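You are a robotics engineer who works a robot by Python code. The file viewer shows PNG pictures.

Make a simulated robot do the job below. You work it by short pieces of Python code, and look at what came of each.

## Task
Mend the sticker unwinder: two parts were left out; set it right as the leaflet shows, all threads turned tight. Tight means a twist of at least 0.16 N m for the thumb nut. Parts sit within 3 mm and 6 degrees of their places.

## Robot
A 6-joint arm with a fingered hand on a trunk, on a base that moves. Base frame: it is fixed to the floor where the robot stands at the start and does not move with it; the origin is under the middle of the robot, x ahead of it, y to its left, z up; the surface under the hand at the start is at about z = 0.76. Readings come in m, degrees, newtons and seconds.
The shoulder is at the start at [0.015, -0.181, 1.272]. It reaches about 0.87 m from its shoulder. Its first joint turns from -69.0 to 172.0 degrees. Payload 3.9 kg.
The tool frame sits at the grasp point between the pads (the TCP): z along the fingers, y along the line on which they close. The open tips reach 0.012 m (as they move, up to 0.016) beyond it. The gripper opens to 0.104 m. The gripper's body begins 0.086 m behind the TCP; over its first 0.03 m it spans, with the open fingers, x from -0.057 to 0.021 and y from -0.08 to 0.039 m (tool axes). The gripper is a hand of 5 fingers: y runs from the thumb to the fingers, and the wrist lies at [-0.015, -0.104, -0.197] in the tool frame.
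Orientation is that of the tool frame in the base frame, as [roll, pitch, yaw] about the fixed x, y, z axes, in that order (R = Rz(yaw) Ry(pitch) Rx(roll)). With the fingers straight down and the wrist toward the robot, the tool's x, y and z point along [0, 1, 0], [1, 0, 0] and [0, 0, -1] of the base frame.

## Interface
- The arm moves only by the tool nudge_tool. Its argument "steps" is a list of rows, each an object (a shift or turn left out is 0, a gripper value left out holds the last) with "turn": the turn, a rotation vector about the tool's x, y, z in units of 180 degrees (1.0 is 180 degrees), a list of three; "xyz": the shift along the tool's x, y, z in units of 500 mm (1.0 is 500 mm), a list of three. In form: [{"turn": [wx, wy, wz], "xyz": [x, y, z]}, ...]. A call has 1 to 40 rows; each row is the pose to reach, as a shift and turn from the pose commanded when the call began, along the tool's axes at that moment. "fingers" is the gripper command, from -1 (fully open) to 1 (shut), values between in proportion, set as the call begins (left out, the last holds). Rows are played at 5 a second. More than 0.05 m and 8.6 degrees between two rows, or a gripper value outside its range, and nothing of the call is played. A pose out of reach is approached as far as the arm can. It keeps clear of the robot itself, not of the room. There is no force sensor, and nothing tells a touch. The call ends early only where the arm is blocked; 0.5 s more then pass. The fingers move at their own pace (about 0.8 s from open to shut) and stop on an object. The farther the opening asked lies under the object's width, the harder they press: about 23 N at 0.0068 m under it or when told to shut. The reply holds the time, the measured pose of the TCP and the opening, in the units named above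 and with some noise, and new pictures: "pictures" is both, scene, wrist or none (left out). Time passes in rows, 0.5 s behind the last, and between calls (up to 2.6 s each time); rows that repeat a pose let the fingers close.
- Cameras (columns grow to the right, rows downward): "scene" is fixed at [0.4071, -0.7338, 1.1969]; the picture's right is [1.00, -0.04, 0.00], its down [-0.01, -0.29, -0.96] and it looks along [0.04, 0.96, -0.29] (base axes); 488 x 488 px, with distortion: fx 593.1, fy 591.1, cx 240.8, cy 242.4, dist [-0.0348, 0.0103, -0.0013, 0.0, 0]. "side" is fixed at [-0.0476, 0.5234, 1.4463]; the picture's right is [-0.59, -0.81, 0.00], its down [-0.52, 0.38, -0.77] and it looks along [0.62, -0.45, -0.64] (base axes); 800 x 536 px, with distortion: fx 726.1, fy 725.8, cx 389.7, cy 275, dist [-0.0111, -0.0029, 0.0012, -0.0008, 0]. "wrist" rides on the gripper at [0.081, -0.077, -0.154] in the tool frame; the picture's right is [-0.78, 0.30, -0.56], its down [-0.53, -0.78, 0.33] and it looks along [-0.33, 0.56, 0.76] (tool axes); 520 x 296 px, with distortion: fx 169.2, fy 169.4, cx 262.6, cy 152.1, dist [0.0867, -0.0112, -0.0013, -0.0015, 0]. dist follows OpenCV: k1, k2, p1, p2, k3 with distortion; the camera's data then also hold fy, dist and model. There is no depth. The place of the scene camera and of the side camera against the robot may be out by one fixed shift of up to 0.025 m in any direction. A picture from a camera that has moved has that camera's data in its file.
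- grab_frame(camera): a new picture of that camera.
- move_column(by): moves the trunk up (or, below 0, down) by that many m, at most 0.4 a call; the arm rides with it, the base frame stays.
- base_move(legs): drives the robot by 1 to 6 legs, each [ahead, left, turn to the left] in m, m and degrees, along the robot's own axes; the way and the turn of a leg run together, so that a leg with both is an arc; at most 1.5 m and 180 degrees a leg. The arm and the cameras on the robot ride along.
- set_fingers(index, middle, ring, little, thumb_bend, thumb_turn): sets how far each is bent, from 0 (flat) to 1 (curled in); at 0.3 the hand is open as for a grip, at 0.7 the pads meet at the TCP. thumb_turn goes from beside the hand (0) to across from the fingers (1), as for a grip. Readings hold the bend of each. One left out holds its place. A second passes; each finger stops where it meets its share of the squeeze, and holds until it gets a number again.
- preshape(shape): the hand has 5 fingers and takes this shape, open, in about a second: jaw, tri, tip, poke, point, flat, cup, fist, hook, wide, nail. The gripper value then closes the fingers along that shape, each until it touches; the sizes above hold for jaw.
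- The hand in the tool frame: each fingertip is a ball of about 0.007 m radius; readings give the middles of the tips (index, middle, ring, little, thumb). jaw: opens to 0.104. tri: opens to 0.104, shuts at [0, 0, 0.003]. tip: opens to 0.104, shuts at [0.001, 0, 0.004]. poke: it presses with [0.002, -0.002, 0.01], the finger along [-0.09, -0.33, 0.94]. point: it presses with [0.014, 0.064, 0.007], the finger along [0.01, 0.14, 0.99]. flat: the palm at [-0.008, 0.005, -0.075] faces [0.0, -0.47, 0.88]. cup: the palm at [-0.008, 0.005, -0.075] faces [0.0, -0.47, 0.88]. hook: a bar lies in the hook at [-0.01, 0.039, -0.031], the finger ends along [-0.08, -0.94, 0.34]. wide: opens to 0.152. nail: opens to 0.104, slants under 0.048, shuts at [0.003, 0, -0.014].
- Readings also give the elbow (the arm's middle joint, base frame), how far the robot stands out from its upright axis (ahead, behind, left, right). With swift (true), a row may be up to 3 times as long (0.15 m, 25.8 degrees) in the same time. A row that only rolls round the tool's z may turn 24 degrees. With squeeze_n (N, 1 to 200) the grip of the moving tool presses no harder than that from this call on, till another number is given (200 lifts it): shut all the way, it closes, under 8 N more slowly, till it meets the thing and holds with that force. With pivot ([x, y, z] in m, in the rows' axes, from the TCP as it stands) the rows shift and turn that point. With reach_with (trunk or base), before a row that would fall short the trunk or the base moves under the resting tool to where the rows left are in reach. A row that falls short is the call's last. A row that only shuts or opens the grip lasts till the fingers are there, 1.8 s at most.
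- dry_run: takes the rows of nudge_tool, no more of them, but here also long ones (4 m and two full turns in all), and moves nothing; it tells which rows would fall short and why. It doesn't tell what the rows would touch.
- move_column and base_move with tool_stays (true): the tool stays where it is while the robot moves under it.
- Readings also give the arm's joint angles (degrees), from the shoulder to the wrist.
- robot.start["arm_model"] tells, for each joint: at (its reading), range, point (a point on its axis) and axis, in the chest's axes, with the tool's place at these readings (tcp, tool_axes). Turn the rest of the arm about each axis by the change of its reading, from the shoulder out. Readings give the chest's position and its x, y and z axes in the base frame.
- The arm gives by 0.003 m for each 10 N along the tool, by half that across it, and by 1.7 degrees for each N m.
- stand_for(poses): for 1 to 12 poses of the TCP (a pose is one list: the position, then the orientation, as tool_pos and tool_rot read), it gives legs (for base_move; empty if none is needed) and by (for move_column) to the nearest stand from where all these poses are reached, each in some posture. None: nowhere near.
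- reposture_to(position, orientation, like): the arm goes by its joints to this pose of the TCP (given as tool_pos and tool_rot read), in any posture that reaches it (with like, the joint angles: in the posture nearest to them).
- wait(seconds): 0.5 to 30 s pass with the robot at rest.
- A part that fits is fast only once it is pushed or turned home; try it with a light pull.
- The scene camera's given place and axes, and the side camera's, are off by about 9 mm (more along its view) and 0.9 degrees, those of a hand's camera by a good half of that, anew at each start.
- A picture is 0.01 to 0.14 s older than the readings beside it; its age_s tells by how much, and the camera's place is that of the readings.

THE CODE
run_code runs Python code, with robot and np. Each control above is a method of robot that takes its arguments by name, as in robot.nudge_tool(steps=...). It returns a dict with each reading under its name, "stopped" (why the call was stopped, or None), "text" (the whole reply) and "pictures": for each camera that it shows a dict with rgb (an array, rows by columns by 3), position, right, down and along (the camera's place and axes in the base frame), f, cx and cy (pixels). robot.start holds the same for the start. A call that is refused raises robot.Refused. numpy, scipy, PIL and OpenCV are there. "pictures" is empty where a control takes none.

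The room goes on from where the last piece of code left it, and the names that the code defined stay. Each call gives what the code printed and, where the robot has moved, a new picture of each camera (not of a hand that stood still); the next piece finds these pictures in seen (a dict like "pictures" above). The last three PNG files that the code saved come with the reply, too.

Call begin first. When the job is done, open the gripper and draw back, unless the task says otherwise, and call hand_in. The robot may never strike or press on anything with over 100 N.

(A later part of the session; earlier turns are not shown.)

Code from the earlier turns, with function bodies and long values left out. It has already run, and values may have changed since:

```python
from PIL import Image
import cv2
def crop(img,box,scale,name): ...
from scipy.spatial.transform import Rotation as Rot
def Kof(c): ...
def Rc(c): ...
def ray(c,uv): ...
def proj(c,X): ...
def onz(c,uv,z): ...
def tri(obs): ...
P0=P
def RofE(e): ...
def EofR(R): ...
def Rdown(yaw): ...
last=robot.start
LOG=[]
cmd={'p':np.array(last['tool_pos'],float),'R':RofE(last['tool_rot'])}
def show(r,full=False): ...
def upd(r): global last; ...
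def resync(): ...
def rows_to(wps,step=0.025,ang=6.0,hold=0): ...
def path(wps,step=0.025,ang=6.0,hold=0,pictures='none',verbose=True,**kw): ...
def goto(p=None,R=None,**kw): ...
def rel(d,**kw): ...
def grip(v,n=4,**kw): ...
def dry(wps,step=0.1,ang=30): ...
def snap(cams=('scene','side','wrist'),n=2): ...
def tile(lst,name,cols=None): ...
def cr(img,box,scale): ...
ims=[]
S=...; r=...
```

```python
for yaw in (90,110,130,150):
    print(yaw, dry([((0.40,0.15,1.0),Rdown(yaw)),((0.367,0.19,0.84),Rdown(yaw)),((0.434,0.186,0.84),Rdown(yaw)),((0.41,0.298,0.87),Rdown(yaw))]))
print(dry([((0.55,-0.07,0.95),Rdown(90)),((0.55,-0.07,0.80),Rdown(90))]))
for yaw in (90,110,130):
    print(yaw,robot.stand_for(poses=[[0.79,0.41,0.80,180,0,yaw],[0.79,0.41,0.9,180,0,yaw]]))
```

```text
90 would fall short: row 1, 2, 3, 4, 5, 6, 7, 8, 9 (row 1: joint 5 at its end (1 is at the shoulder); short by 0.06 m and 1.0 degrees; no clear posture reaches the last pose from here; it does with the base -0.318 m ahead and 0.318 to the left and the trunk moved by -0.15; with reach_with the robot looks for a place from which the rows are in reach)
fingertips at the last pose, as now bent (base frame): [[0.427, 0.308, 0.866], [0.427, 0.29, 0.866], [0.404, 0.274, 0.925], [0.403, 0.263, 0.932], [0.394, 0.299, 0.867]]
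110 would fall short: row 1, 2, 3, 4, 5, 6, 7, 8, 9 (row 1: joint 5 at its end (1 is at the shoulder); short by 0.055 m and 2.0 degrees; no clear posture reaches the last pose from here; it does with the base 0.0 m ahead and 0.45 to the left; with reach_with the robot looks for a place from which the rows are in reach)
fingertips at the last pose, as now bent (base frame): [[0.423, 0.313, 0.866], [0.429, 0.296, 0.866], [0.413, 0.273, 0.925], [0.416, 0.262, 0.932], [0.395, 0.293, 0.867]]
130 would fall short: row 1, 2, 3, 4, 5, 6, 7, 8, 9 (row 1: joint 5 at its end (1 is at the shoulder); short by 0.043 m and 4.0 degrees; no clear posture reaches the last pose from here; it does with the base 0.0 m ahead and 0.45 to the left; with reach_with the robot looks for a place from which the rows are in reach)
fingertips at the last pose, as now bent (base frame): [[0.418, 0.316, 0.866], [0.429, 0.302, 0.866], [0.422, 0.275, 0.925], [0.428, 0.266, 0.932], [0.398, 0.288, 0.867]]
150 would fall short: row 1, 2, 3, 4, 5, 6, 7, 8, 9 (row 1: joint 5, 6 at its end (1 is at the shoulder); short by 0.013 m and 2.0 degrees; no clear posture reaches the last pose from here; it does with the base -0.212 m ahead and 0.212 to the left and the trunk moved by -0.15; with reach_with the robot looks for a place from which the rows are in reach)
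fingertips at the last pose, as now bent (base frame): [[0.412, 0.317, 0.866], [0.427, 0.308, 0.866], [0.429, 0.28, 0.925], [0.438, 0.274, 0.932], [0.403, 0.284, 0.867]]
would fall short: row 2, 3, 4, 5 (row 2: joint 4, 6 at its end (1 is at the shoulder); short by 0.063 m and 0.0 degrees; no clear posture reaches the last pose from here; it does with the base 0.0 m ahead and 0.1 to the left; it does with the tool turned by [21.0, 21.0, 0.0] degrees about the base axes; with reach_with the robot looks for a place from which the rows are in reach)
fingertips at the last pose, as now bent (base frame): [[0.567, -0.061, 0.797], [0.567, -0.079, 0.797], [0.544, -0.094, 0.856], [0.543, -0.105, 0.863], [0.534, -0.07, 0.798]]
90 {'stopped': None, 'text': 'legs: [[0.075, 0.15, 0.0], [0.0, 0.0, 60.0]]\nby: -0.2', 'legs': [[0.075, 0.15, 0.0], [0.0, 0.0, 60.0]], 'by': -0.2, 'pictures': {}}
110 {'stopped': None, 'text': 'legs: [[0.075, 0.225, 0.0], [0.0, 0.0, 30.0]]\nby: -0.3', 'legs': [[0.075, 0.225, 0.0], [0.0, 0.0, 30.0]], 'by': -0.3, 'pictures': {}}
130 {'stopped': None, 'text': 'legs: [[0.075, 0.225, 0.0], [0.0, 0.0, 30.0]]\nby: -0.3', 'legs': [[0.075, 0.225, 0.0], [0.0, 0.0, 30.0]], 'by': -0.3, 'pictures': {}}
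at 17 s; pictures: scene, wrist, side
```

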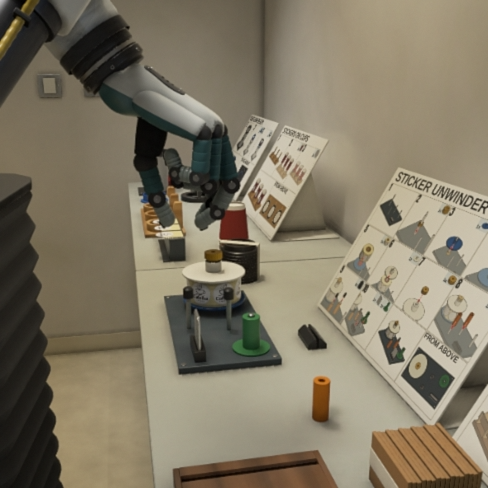

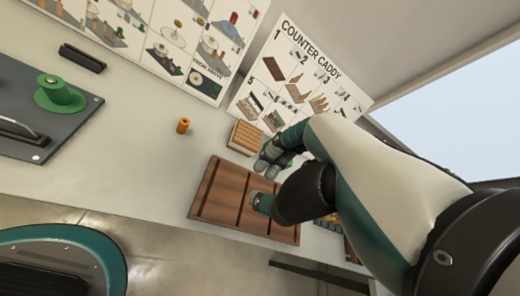

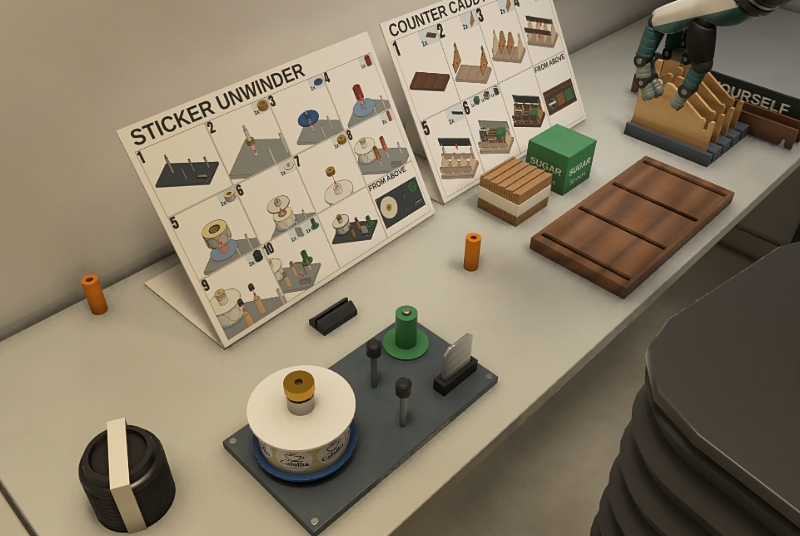

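```python
AM=robot.start['arm_model']
q_at=np.array(AM['at']);qr=np.array(AM['range']);pts=np.array(AM['point']);axs=np.array(AM['axis'])
act=[0,1,3,4,5,6]
T0=np.eye(4);T0[:3,:3]=Rot.from_matrix(np.array(AM['tool_axes']).T).as_matrix();T0[:3,3]=AM['tcp']
def rodr(a,t):
    a=a/np.linalg.norm(a);K=np.array([[0,-a[2],a[1]],[a[2],0,-a[0]],[-a[1],a[0],0]]);return np.eye(3)+np.sin(t)*K+(1-np.cos(t))*K@K
def fk(q,allp=False):
    R=np.eye(3);t=np.zeros(3);ps=[];As=[]
    for i in act:
        ps.append(R@pts[i]+t);As.append(R@axs[i])
        Ri=rodr(axs[i],np.radians(q[i]-q_at[i]));ti=pts[i]-Ri@pts[i]
        t=R@ti+t;R=R@Ri
    out=(R@T0[:3,3]+t,R@T0[:3,:3])
    return out+(np.array(ps),np.array(As)) if allp else out
def ik(pc,Rcx,q0,it=60,lim=True):
    q=np.array(q0,float)
    for k in range(it):
        p,R,ps,As=fk(q,True)
        e=np.r_[pc-p,0.3*Rot.from_matrix(Rcx@R.T).as_rotvec()]
        if np.linalg.norm(e)<2e-4: return q,True
        J=np.vstack([np.cross(As,p-ps).T,0.3*As.T])
        dq=np.linalg.solve(J.T@J+1e-4*np.eye(6),J.T@e)
        m=np.abs(dq).max()
        if m>0.4:dq*=0.4/m
        q[act]+=np.degrees(dq)
        if lim:q=np.clip(q,qr[:,0],qr[:,1])
    return q,False
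def chest_of(r): return np.array(r['chest position']),np.array(r['chest axes']).T
def chest_at(x,y,h,dz):
    Rz=RofE([0,0,h]);return Rz@np.array([-0.021,-0.0027,1.2711+dz])+[x,y,0],Rz@np.array(robot.start['chest axes']).T
def margin(q): return np.minimum(q-qr[:,0],qr[:,1]-q)[act].min()
def solve(p,R,ch,q0=None,lim=True):
    cp,cR=ch
    return ik(cR.T@(np.array(p)-cp),cR.T@R,last['joint angles'] if q0 is None else q0,lim=lim)
ch=chest_of(last)
p,R=fk(np.array(last['joint angles']));print(ch[1]@p+ch[0],EofR(ch[1]@R))
rng=np.random.default_rng(0)
def allsol(p,R,ch,n=30):
    sols=[]
    for i in range(n):
        q0=rng.uniform(qr[:,0],qr[:,1]+1e-9)
        q,ok=solve(p,R,ch,q0)
        if ok and not any(np.abs(q-s).max()<3 for s in sols):sols.append(q)
    return sols
for dz in (0,-0.1,-0.2,-0.3):
  for (x,y,h) in ((0,0,0),(0,0,30),(0,0,60),(0,0.3,0)):
    for yaw in (90,130,170):
        s_=allsol((0.40,0.19,0.84),Rdown(yaw),chest_at(x,y,h,dz),12)
        print(dz,(x,y,h),yaw,[np.round(q).astype(int).tolist() for q in s_])
```

```text
[ 0.3867 -0.2113  1.0687] [-179.9718    0.0547   89.9576]
0 (0, 0, 0) 90 []
0 (0, 0, 0) 130 []
0 (0, 0, 0) 170 []
0 (0, 0, 30) 90 []
0 (0, 0, 30) 130 []
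0 (0, 0, 30) 170 [[9, 0, 0, 99, -152, 82, 132]]
0 (0, 0, 60) 90 [[-5, 13, 0, 126, 160, 101, -123], [-5, -16, 0, 113, -45, -83, 51]]
0 (0, 0, 60) 130 [[-12, -3, 0, 124, -15, -76, 17]]
0 (0, 0, 60) 170 [[-14, 21, 0, 127, 26, -73, -7]]
0 (0, 0.3, 0) 90 []
0 (0, 0.3, 0) 130 [[0, 15, 0, 109, -144, 77, 146], [0, -13, 0, 119, 11, -90, -41]]
0 (0, 0.3, 0) 170 [[11, 14, 0, 93, -129, 94, 106], [10, -3, 0, 110, 35, -108, -65]]
-0.1 (0, 0, 0) 90 []
-0.1 (0, 0, 0) 130 []
-0.1 (0, 0, 0) 170 []
-0.1 (0, 0, 30) 90 []
-0.1 (0, 0, 30) 130 []
-0.1 (0, 0, 30) 170 [[17, 0, 0, 110, -152, 99, 141]]
-0.1 (0, 0, 60) 90 [[5, -19, 0, 124, -50, -97, 37]]
-0.1 (0, 0, 60) 130 [[-1, 47, 0, 135, -155, 93, -133], [-1, -5, 0, 137, -16, -98, 11], [-54, 131, 0, 142, 8, -61, 142]]
-0.1 (0, 0, 60) 170 [[-9, 34, 0, 140, 34, -84, 9], [-8, 66, 0, 123, -122, 58, -168], [-47, 105, 0, 135, 7, -32, 84]]
-0.1 (0, 0.3, 0) 90 []
-0.1 (0, 0.3, 0) 130 [[10, -17, 0, 129, 7, -109, -38], [10, 18, 0, 120, -140, 93, 157]]
-0.1 (0, 0.3, 0) 170 []
-0.2 (0, 0, 0) 90 []
-0.2 (0, 0, 0) 130 []
-0.2 (0, 0, 0) 170 []
-0.2 (0, 0, 30) 90 []
-0.2 (0, 0, 30) 130 []
-0.2 (0, 0, 30) 170 []
-0.2 (0, 0, 60) 90 [[21, -20, 0, 129, -58, -112, 23]]
-0.2 (0, 0, 60) 130 [[17, 53, 0, 138, -140, 109, -129]]
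-0.2 (0, 0, 60) 170 [[-14, 111, 0, 127, -103, 32, -147], [1, 83, 0, 127, -107, 58, -160]]
-0.2 (0, 0.3, 0) 90 []
-0.2 (0, 0.3, 0) 130 [[24, 19, 0, 124, -135, 109, 167]]
-0.2 (0, 0.3, 0) 170 []
-0.3 (0, 0, 0) 90 []
-0.3 (0, 0, 0) 130 []
-0.3 (0, 0, 0) 170 []
-0.3 (0, 0, 30) 90 []
-0.3 (0, 0, 30) 130 []
-0.3 (0, 0, 30) 170 []
-0.3 (0, 0, 60) 90 []
-0.3 (0, 0, 60) 130 []
-0.3 (0, 0, 60) 170 [[26, 74, 0, 126, -99, 84, -163]]
-0.3 (0, 0.3, 0) 90 []
-0.3 (0, 0.3, 0) 130 []
-0.3 (0, 0.3, 0) 170 []
at 17 s; pictures: none, as the robot has not moved
```

```python
import itertools,time
t0=time.time()
keys=[(0.367,0.193,0.83),(0.434,0.186,0.81),(0.367,0.193,0.93),(0.434,0.186,0.93),(0.53,0.18,0.775),(0.41,0.298,0.87)]
res=[]
for x,y,h,dz in itertools.product((-0.15,-0.075,0,0.05),(-0.15,-0.05,0.05,0.15),(20,40,60,80),(0.06,0,-0.08)):
    ch=chest_at(x,y,h,dz)
    for yaw in (90,110,130,150,170):
        q=np.array([0,10,0,110,0,-75,0.]);m=99;qs=[]
        for k in keys:
            q,ok=ik(ch[1].T@(np.array(k)-ch[0]),ch[1].T@Rdown(yaw),q,it=15)
            if not ok:m=-1;break
            m=min(m,margin(q));qs.append(q.copy())
        if m>0:res.append((m,x,y,h,dz,yaw,qs))
res.sort(key=lambda a:-a[0])
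print(time.time()-t0,len(res))
for r_ in res[:40]:
    ch=chest_at(*r_[1:5]);el=ch[1]@fk(r_[6][0],True)[2][2]+ch[0]
    print(round(r_[0]),r_[1:6],np.round(r_[6][0]),el)
```

```text
19.724841594696045 231
36 (-0.15, -0.15, 80, 0.06, 130) [ -2.  27.   0.  91.   0. -61.  48.] [ 0.1792 -0.1734  1.0344]
35 (-0.15, -0.15, 80, 0.06, 150) [ -5.  33.   0.  93.  17. -53.  28.] [ 0.2088 -0.1929  1.0525]
33 (-0.15, -0.05, 60, 0.06, 150) [  3.  17.   0.  96.  16. -60.   2.] [ 0.1209 -0.1391  1.0168]
29 (-0.075, -0.15, 80, 0.06, 130) [ -4.  16.   0.  99. -11. -67.  47.] [ 0.1931 -0.1772  1.0112]
29 (-0.15, -0.05, 60, 0.06, 130) [  4.  11.   0.  94.  -3. -62.  24.] [ 0.0913 -0.1178  1.008 ]
29 (-0.15, -0.05, 60, 0, 170) [  5.  28.   0. 103.  38. -69. -14.] [ 0.1731 -0.1584  0.981 ]
29 (-0.15, -0.15, 80, 0, 130) [ -2.  32.   0. 102.   5. -71.  49.] [ 0.2062 -0.1812  0.9899]
28 (-0.15, -0.15, 80, 0, 150) [ -7.  41.   0. 103.  21. -60.  33.] [ 0.2422 -0.2059  1.0188]
27 (-0.15, -0.05, 60, 0, 150) [  4.  21.   0. 105.  18. -70.   6.] [ 0.1384 -0.1455  0.9635]
27 (-0.075, -0.15, 80, 0.06, 170) [ -8.  30.   0. 102.  25. -54.   7.] [ 0.2658 -0.2098  1.0441]
27 (-0.15, -0.15, 60, 0, 150) [ 20.   8.   0.  88.   8. -69.  -0.] [ 0.1198 -0.1301  0.9704]
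26 (-0.075, -0.15, 80, 0.06, 150) [ -7.  23.   0. 102.   5. -59.  29.] [ 0.2279 -0.1999  1.0246]
26 (-0.15, -0.15, 80, 0.06, 110) [  3.  21.   0.  87. -12. -72.  65.] [ 0.1545 -0.1424  1.0238]
25 (-0.15, -0.05, 60, 0.06, 110) [  6.   5.   0.  90. -19. -67.  44.] [ 0.0715 -0.0891  1.0058]
25 (-0.15, 0.05, 60, 0.06, 170) [-14.  41.   0. 105.  47. -49. -14.] [ 0.1834 -0.1652  1.0819]
25 (0, -0.15, 80, 0.06, 130) [ -6.   2.   0. 103. -23. -68.  44.] [ 0.19   -0.1738  0.9994]
25 (-0.15, 0.15, 40, 0.06, 150) [ -4.  22.   0. 104.  32. -62. -16.] [ 0.0617 -0.0717  1.0238]
24 (-0.075, -0.05, 60, 0.06, 170) [ -2.  14.   0. 105.  25. -65. -18.] [ 0.167  -0.1559  1.0097]
24 (-0.075, -0.05, 60, 0.06, 150) [ -4.   7.   0. 105.   6. -63.   2.] [ 0.1267 -0.1415  1.0016]
24 (-0.15, -0.05, 60, 0, 130) [  5.  13.   0. 104.  -1. -73.  23.] [ 0.1043 -0.1177  0.9514]
24 (-0.075, -0.15, 60, 0.06, 170) [ 14.   3.   0.  88.  16. -66. -22.] [ 0.1565 -0.1462  1.0153]
24 (-0.15, 0.15, 40, 0.06, 130) [ -5.  15.   0. 105.  12. -61.   4.] [ 0.0294 -0.0461  1.0104]
24 (-0.15, 0.05, 60, 0.06, 110) [-10.  17.   0. 104. -10. -66.  49.] [ 0.0846 -0.1017  1.0158]
23 (-0.15, -0.05, 60, -0.08, 170) [  8.  35.   0. 113.  42. -78.  -5.] [ 0.2079 -0.1659  0.924 ]
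23 (-0.15, -0.15, 60, 0, 130) [ 20.   2.   0.  85. -11. -69.  21.] [ 0.0937 -0.1122  0.9686]
23 (-0.15, 0.15, 40, 0, 170) [ -1.  33.   0. 109.  52. -72. -30.] [ 0.1126 -0.1007  0.9934]
23 (-0.15, -0.05, 60, 0.06, 90) [ 10.   2.   0.  83. -31. -75.  64.] [ 0.0646 -0.057   1.0098]
22 (-0.075, -0.15, 60, 0, 170) [ 15.   4.   0.  97.  16. -76. -19.] [ 0.1623 -0.1412  0.9579]
22 (-0.15, 0.05, 60, 0.06, 150) [-16.  34.   0. 107.  25. -51.  12.] [ 0.1482 -0.1598  1.0588]
22 (-0.075, -0.15, 80, 0.06, 110) [  1.  10.   0.  94. -23. -76.  64.] [ 0.1682 -0.1459  1.0056]
21 (0, -0.15, 80, 0.06, 150) [ -9.   8.   0. 107.  -7. -63.  25.] [ 0.2244 -0.1965  1.0037]
21 (-0.15, 0.05, 60, 0.06, 130) [-14.  25.   0. 107.   5. -58.  32.] [ 0.1127 -0.1368  1.0344]
21 (-0.15, 0.05, 60, 0.06, 90) [ -5.  11.   0. 100. -22. -76.  65.] [ 0.0691 -0.0615  1.0057]
21 (-0.075, -0.05, 60, 0.06, 130) [ -3.  -0.   0. 102. -13. -64.  22.] [ 0.0933 -0.1172  0.9992]
21 (-0.15, 0.15, 40, 0.06, 110) [ -4.   7.   0. 103.  -7. -63.  24.] [ 0.0056 -0.0103  1.0019]
20 (-0.075, -0.05, 60, 0, 130) [ -1.  -0.   0. 112. -13. -75.  19.] [ 0.0986 -0.1069  0.9397]
20 (-0.15, 0.05, 40, 0.06, 150) [  8.   5.   0.  95.  18. -67. -21.] [ 0.0541 -0.0551  1.0082]
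20 (0.05, -0.15, 80, 0.06, 150) [ -9.  -2.   0. 108. -15. -63.  22.] [ 0.2136 -0.1912  1.0008]
20 (-0.15, 0.05, 40, 0, 150) [ 10.   6.   0. 104.  18. -77. -17.] [ 0.0636 -0.0539  0.9507]
20 (-0.15, -0.15, 60, 0, 110) [ 23.  -2.   0.  79. -26. -73.  42.] [ 0.0784 -0.0891  0.9745]
at 17 s; pictures: none, as the robot has not moved
```

```python
r=upd(robot.move_column(by=0.05));print(r['text'])
r=upd(robot.base_move(legs=[[-0.12,0,0],[0,0,60]]));print(r['text'])
resync()
```

```text
t: 18.5
tool_pos: [0.386, -0.2152, 1.1169]
tool_rot: [-180.0, -0.1, 90.1]
opening: 0.0175
shape: tri
bend: [0.63, 0.63, 0.95, 0.96, 0.64, 1.0]
fingertips: [[0.0084, 0.0157, 0.0037], [-0.009, 0.016, 0.0049], [-0.0251, -0.007, -0.055], [-0.0359, -0.0083, -0.0622], [-0.0004, -0.0164, 0.0036]]
joint angles: [24.0, 41.9, 0.0, 132.7, -136.6, 109.0, -151.4]
elbow: [0.1382, -0.402, 1.1087]
trunk travel left (down, up): [-0.425, 0.032]
robot x, y, heading: [-0.003, -0.0011, 0.1]
stands out: [0.441, 0.284, 0.284, 0.484]
chest position: [-0.0282, -0.0033, 1.3227]
chest axes: [[1.0, 0.0, -0.0038], [0.0, 1.0, 0.003], [0.0038, -0.003, 1.0]]
t: 22.3
tool_pos: [0.2594, 0.2298, 1.1171]
tool_rot: [-180.0, -0.1, 150.1]
opening: 0.0175
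shape: tri
bend: [0.63, 0.63, 0.95, 0.96, 0.64, 1.0]
fingertips: [[0.0084, 0.0157, 0.0037], [-0.009, 0.016, 0.0049], [-0.0251, -0.007, -0.055], [-0.0359, -0.0083, -0.0622], [-0.0004, -0.0164, 0.0036]]
joint angles: [24.3, 41.8, 0.0, 132.6, -136.6, 109.1, -151.5]
elbow: [0.2994, -0.0804, 1.1095]
trunk travel left (down, up): [-0.425, 0.032]
robot x, y, heading: [-0.122, -0.0005, 60.1]
stands out: [0.442, 0.315, 0.284, 0.484]
chest position: [-0.13, -0.0254, 1.322]
chest axes: [[0.4972, 0.8676, -0.0042], [-0.8676, 0.4973, 0.0029], [0.0046, 0.0022, 1.0]]
at 24 s; pictures: scene, wrist, side
```

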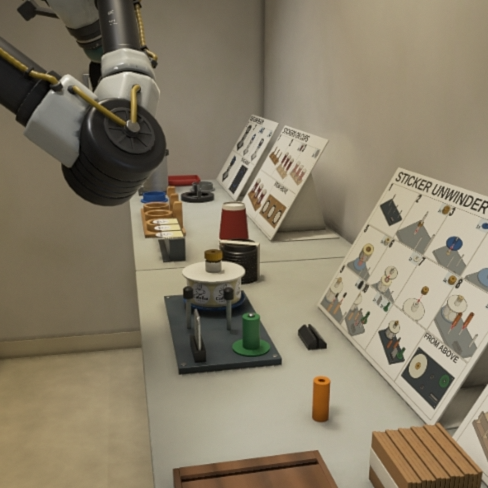

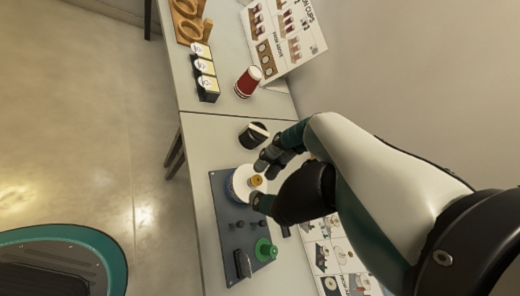

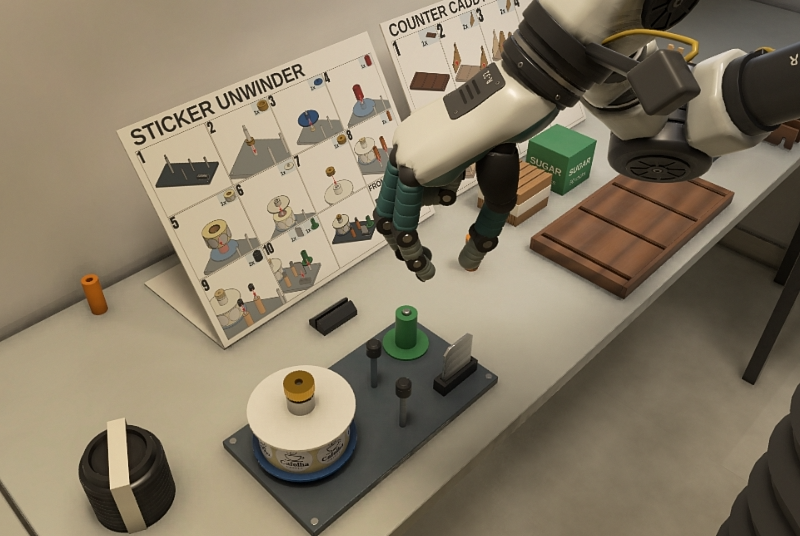

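```python
S=snap()
ch=chest_of(last)
for p in ((0.30,0.23,1.08),(0.35,0.25,1.05),(0.40,0.2,1.0),(0.40,0.2,0.84),(0.55,-0.07,0.8),(0.55,-0.07,0.9)):
    for yaw in (90,110,130,150):
        print(p,yaw,[np.round(q).astype(int).tolist() for q in allsol(p,Rdown(yaw),ch,16)])
```

```text
(0.3, 0.23, 1.08) 90 [[23, -17, 0, 118, -53, -110, 30]]
(0.3, 0.23, 1.08) 110 [[21, -14, 0, 126, -39, -110, 15]]
(0.3, 0.23, 1.08) 130 [[20, -5, 0, 132, -19, -114, 7], [-35, 139, 0, 142, 29, -49, 134], [19, 40, 0, 130, -152, 110, -142]]
(0.3, 0.23, 1.08) 150 [[16, 50, 0, 125, -134, 93, -153]]
(0.35, 0.25, 1.05) 90 [[24, -7, 0, 110, -41, -108, 39]]
(0.35, 0.25, 1.05) 110 [[21, -3, 0, 117, -27, -106, 25]]
(0.35, 0.25, 1.05) 130 [[18, 6, 0, 123, -7, -106, 16], [-42, 138, 0, 130, 26, -42, 133]]
(0.35, 0.25, 1.05) 150 [[16, 18, 0, 126, 17, -103, 11], [-41, 127, 0, 127, 19, -31, 111], [16, 48, 0, 114, -136, 86, -162]]
(0.4, 0.2, 1.0) 90 [[15, 8, 0, 112, -24, -105, 48], [-51, 146, 0, 126, 47, -52, 160]]
(0.4, 0.2, 1.0) 110 [[10, 16, 0, 119, -8, -100, 38], [-50, 131, 0, 126, 29, -52, 142], [10, 48, 0, 116, -157, 95, -128]]
(0.4, 0.2, 1.0) 130 [[5, 28, 0, 123, 12, -92, 31], [-47, 119, 0, 124, 18, -43, 120]]
(0.4, 0.2, 1.0) 150 [[0, 43, 0, 124, 33, -80, 23], [-44, 110, 0, 121, 18, -29, 94], [-45, 141, 0, 114, -164, 18, -54], [1, 64, 0, 107, -125, 63, -163]]
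(0.4, 0.2, 0.84) 90 [[5, 6, 0, 93, -27, -79, 62]]
(0.4, 0.2, 0.84) 110 [[0, 10, 0, 98, -15, -71, 44]]
(0.4, 0.2, 0.84) 130 [[-3, 39, 0, 97, -157, 59, -151], [-3, 17, 0, 102, 2, -64, 26]]
(0.4, 0.2, 0.84) 150 [[-4, 25, 0, 103, 21, -61, 6]]
(0.55, -0.07, 0.8) 90 [[-27, 68, 0, 76, -148, 39, -105], [-29, 53, 0, 86, 10, -45, 85]]
(0.55, -0.07, 0.8) 110 [[-34, 57, 0, 84, 16, -28, 70], [-33, 70, 0, 70, -127, 19, -138]]
(0.55, -0.07, 0.8) 130 [[-32, 62, 0, 62, -63, 15, 135], [-36, 62, 0, 82, 42, -15, 34]]
(0.55, -0.07, 0.8) 150 [[-25, 58, 0, 53, -49, 32, 100], [-31, 68, 0, 76, 104, -21, -38]]
(0.55, -0.07, 0.9) 90 []
(0.55, -0.07, 0.9) 110 []
(0.55, -0.07, 0.9) 130 []
(0.55, -0.07, 0.9) 150 []
at 25 s; pictures: scene, wrist, side
```

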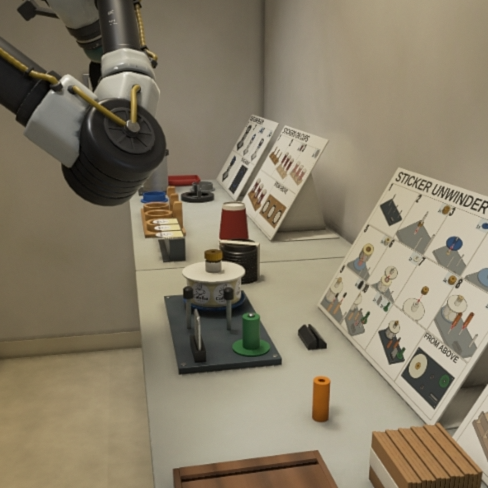

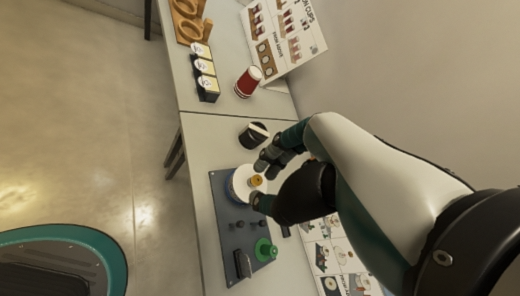

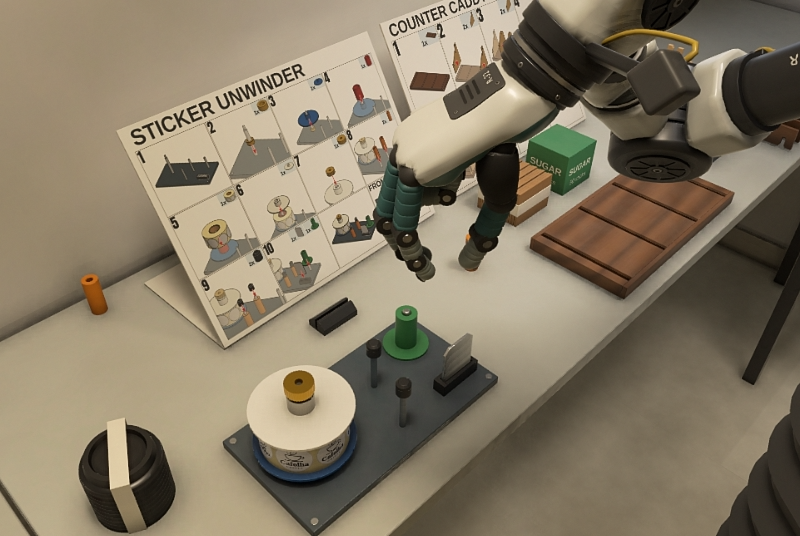

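```python
try:
    r=upd(robot.reposture_to(position=[0.35,0.25,1.05],orientation=[180,0,130],like=[18,6,0,123,-7,-106,16]));print(r['text'])
    resync()
except robot.Refused as e: print('refused',e)
```

```text
t: 32.1
tool_pos: [0.3504, 0.2494, 1.0495]
tool_rot: [-180.0, 0.1, 130.0]
opening: 0.0175
shape: tri
bend: [0.63, 0.63, 0.95, 0.96, 0.64, 1.0]
fingertips: [[0.0084, 0.0157, 0.0037], [-0.009, 0.016, 0.0049], [-0.0251, -0.007, -0.055], [-0.0359, -0.0083, -0.0622], [-0.0004, -0.0164, 0.0036]]
joint angles: [18.8, 4.9, 0.0, 123.3, -7.8, -106.8, 15.3]
elbow: [0.1354, 0.0242, 1.0194]
trunk travel left (down, up): [-0.425, 0.032]
robot x, y, heading: [-0.122, -0.0006, 60.0]
stands out: [0.502, 0.315, 0.284, 0.349]
chest position: [-0.1305, -0.0275, 1.3216]
chest axes: [[0.4983, 0.867, -0.0043], [-0.867, 0.4983, 0.0021], [0.004, 0.0027, 1.0]]
at 34 s; pictures: scene, wrist, side
```

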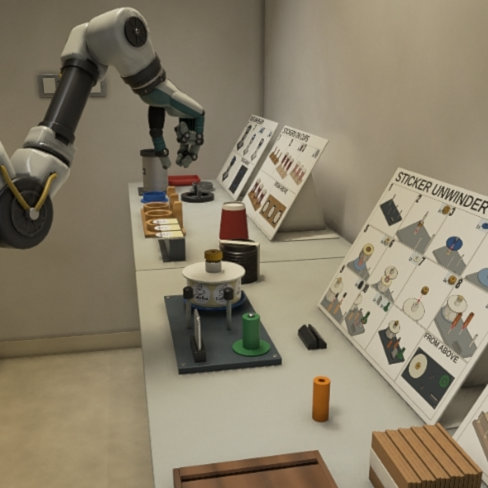

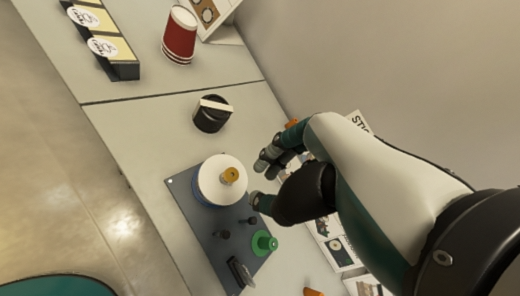

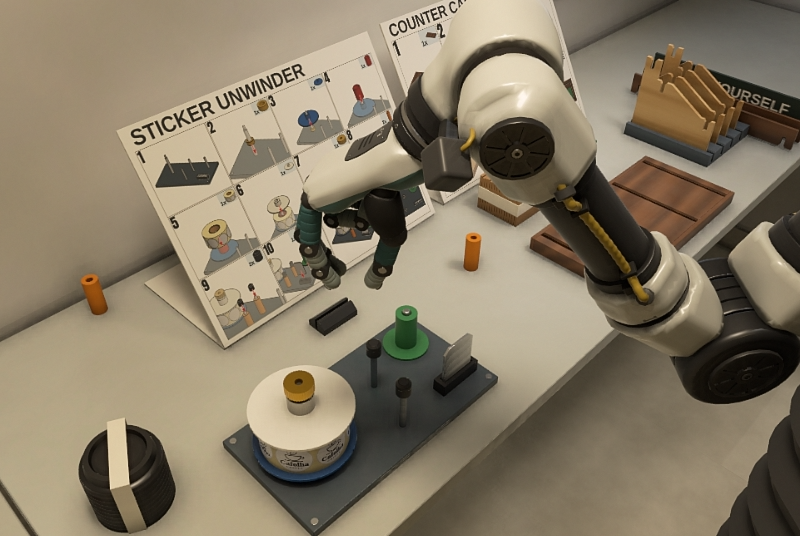

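```python
CAL=[snap()]
cmd['R']=cmd['R']
poses=[((0.42,0.12,0.96),110),((0.47,0.08,0.89),95),((0.41,0.17,0.89),130),((0.51,0.20,0.89),130),((0.37,0.10,0.89),145),((0.40,0.20,0.94),130),((0.47,0.36,0.94),110)]
print(dry([(p,Rdown(y)) for p,y in poses]))
```

```text
every row is in reach
fingertips at the last pose, as now bent (base frame): [[0.482, 0.375, 0.937], [0.488, 0.358, 0.937], [0.472, 0.335, 0.996], [0.474, 0.325, 1.003], [0.454, 0.355, 0.938]]
at 35 s; pictures: scene, wrist, side
```

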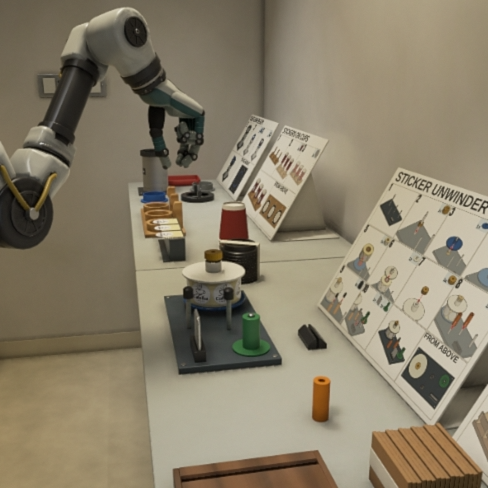

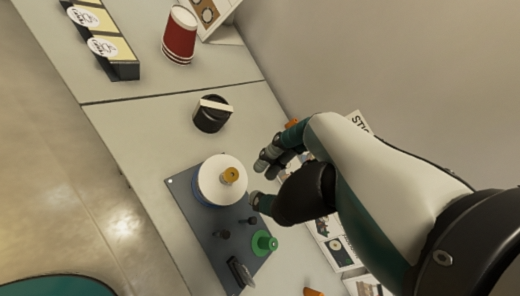

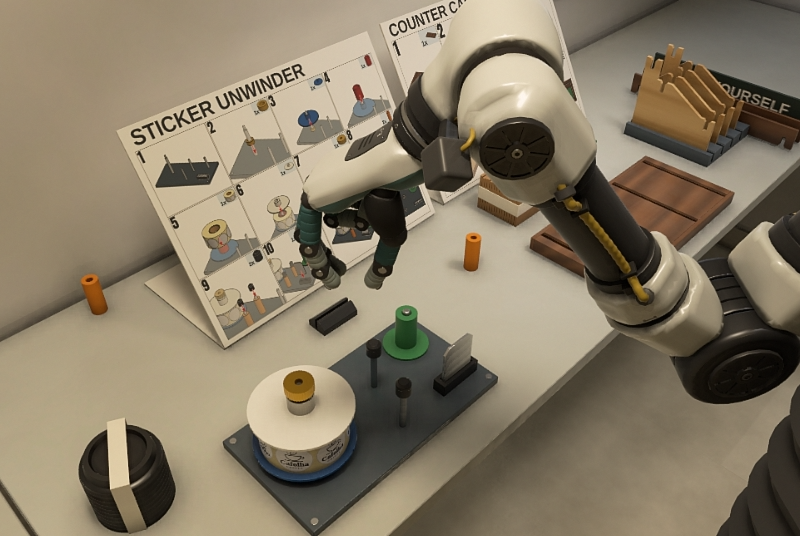

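```python
for p,y in poses:
    r=goto(p,Rdown(y),hold=2)
    if r['stopped']:break
    CAL.append(snap())
tile([cr(S['wrist']['rgb'],(0,0,520,296),1.5) for S in CAL],'a.png',2)
```

```text
t 37.4 pos [0.419, 0.1217, 0.9611] rot [179.9, -0.1, 110.0] open 0.0175 stopped None
t 39.7 pos [0.4687, 0.0795, 0.8903] rot [-179.8, -0.4, 94.9] open 0.0175 stopped None
t 42.7 pos [0.412, 0.1717, 0.8908] rot [-180.0, 0.1, 129.9] open 0.0175 stopped None
t 46.0 pos [0.51, 0.2013, 0.8914] rot [-179.9, 0.1, 129.8] open 0.0175 stopped None
t 49.6 pos [0.3713, 0.0996, 0.891] rot [-179.9, -0.1, 144.8] open 0.0175 stopped None
t 53.0 pos [0.3984, 0.2024, 0.9405] rot [-179.9, -0.1, 130.2] open 0.0175 stopped None
t 56.4 pos [0.4695, 0.3608, 0.9397] rot [180.0, -0.2, 109.9] open 0.0175 stopped None
at 57 s; pictures: scene, wrist, side, a.png
```

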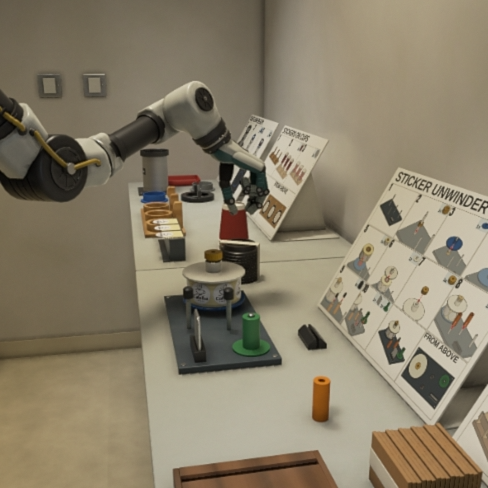

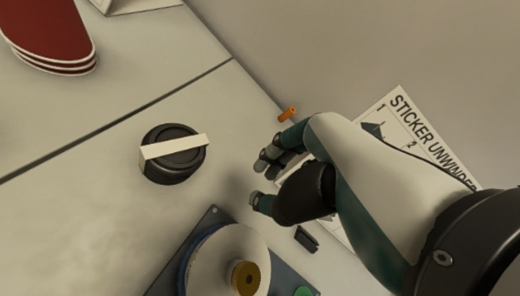

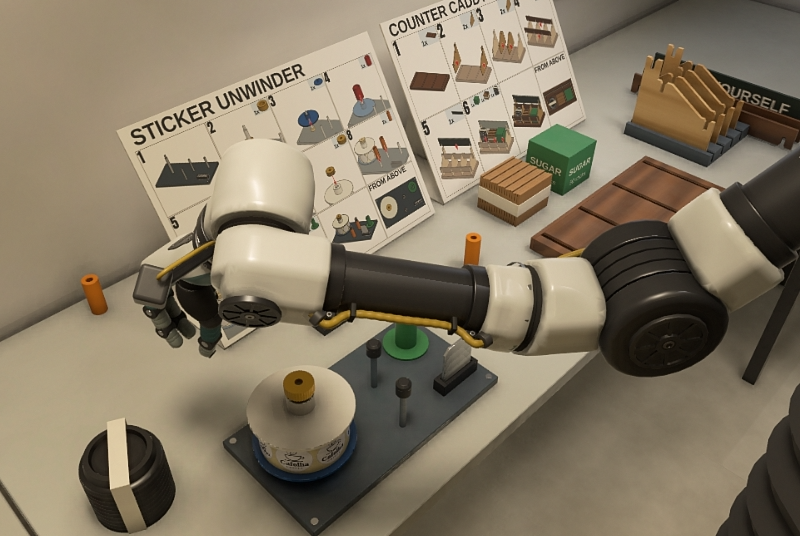

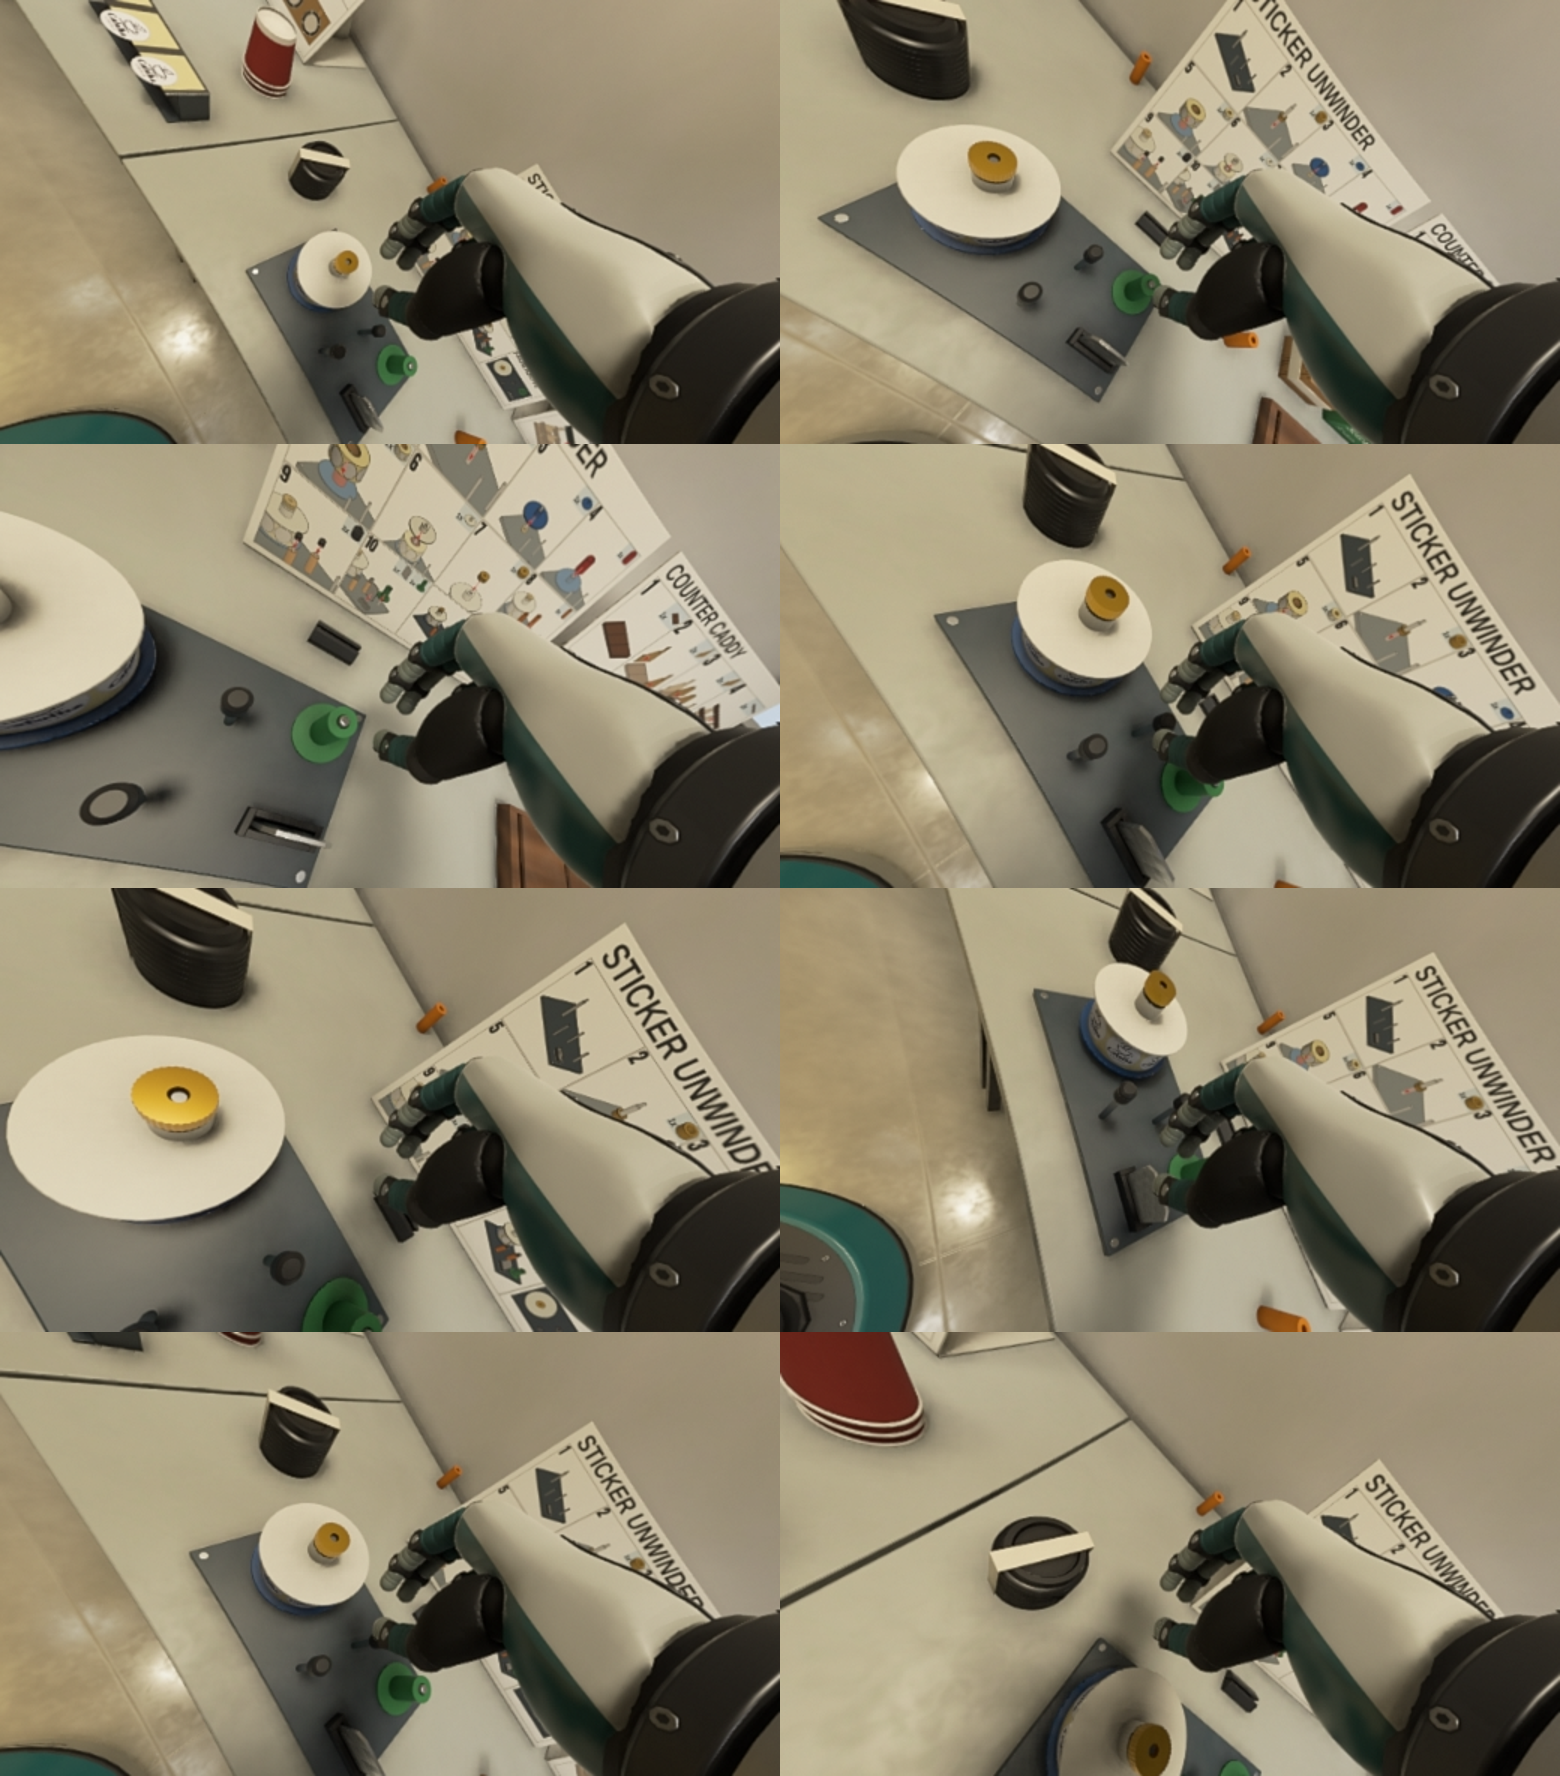

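```python
raw={0:dict(s1=(255,271),nut=(349,261),green=(411,366),capA=(340,351),capB=(379,331),TL=(537,164)),
1:dict(s1=(841,218),s3=(1098,391),nut=(993,158),capA=(1030,291),capB=(1094,253),green=(1149,288),r2=(1146,56),r1=(1251,341),BL=(1111,153),TR=(1431,200)),
2:dict(capA=(110,802),capB=(237,699),green=(343,720),s3=(300,876),BL=(243,543),TR=(671,537)),
3:dict(s1=(952,621),nut=(1111,593),capA=(1098,745),r2=(1246,552),TL=(1411,474),BL=(1191,633)),
4:dict(nut=(178,1094),capB=(290,1268),r2=(440,1009),TL=(626,923),BL=(372,1098)),
5:dict(s1=(1044,995),s3=(1114,1242),nut=(1163,986),capA=(1129,1088),r2=(1281,1016),TL=(1434,952),r1=(1305,1324)),
6:dict(s1=(203,1556),nut=(335,1537),capA=(322,1665),green=(424,1690),r2=(457,1470),TL=(592,1421)),
7:dict(s2=(1101,1646),nut=(1153,1751),r2=(1218,1497),TL=(1379,1459))}
OBS={}
for v,d in raw.items():
    for k,(x,y) in d.items():
        OBS[(v,k)]=np.array([(x-780*(v%2))/1.5-0.5,(y-444*(v//2))/1.5-0.5])
sdp=dict(s1=(314,520.8),s2=(232.5,440.5),s3=(488.3,375.8),nut=(298.3,381.3),green=(405.7,311.5),capA=(403.2,382.3),capB=(373.3,343.5),r1=(473.3,236.8),r2=(89,279.2),TL=(116.3,130),BL=(223.8,348.5),TR=(366.5,31),BR=(434.5,213.5))
scp=dict(s1=(167.6,296.8),s3=(183.3,363.8),s4=(274.5,355.2),nut=(212.8,251.3),green=(250.6,314.6),capA=(187.7,288.5),capB=(228.2,289.3),r1=(321,379.9),TL=(398.3,166.8),BL=(317,305.5),BR=(431,425))
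for k,u in sdp.items():OBS[('side',k)]=np.array(u,float)
for k,u in scp.items():OBS[('scene',k)]=np.array(u,float)
# clean averaged fixed-camera images (median over views)
MED={c:np.median([S[c]['f32'] for S in CAL]+[P0[c]['rgb'].astype(np.float32)]*2,axis=0) for c in ('scene','side')}
from PIL import ImageDraw
def patch(img,uv,h=8,sc=10,label='',marks=()):
    # patch centred (subpixel) on uv
    n=2*h*sc
    M=np.array([[1/sc,0,uv[0]-(n-1)/2/sc],[0,1/sc,uv[1]-(n-1)/2/sc]])
    p=cv2.warpAffine(img.astype(np.float32),M,(n,n),flags=cv2.INTER_CUBIC|cv2.WARP_INVERSE_MAP)
    im=Image.fromarray(np.clip(p,0,255).astype(np.uint8));d=ImageDraw.Draw(im)
    c=(n-1)/2
    d.line([(c-4,c),(c+4,c)],fill=(255,0,255));d.line([(c,c-4),(c,c+4)],fill=(255,0,255))
    for m in marks:
        x,y=c+(m[0]-uv[0])*sc,c+(m[1]-uv[1])*sc;d.ellipse([x-1,y-1,x+1,y+1],fill=(0,255,255))
    d.text((2,2),label,fill=(255,0,0))
    return im
def img_of(v): return P0[v]['rgb'] if v in('side','scene') else CAL[v]['wrist']['f32']
ks=list(OBS)
tile([patch(img_of(v),OBS[(v,k)],label=f'{v} {k}') for v,k in ks],'a.png',10)
```

```text
at 57 s; pictures: a.png
```

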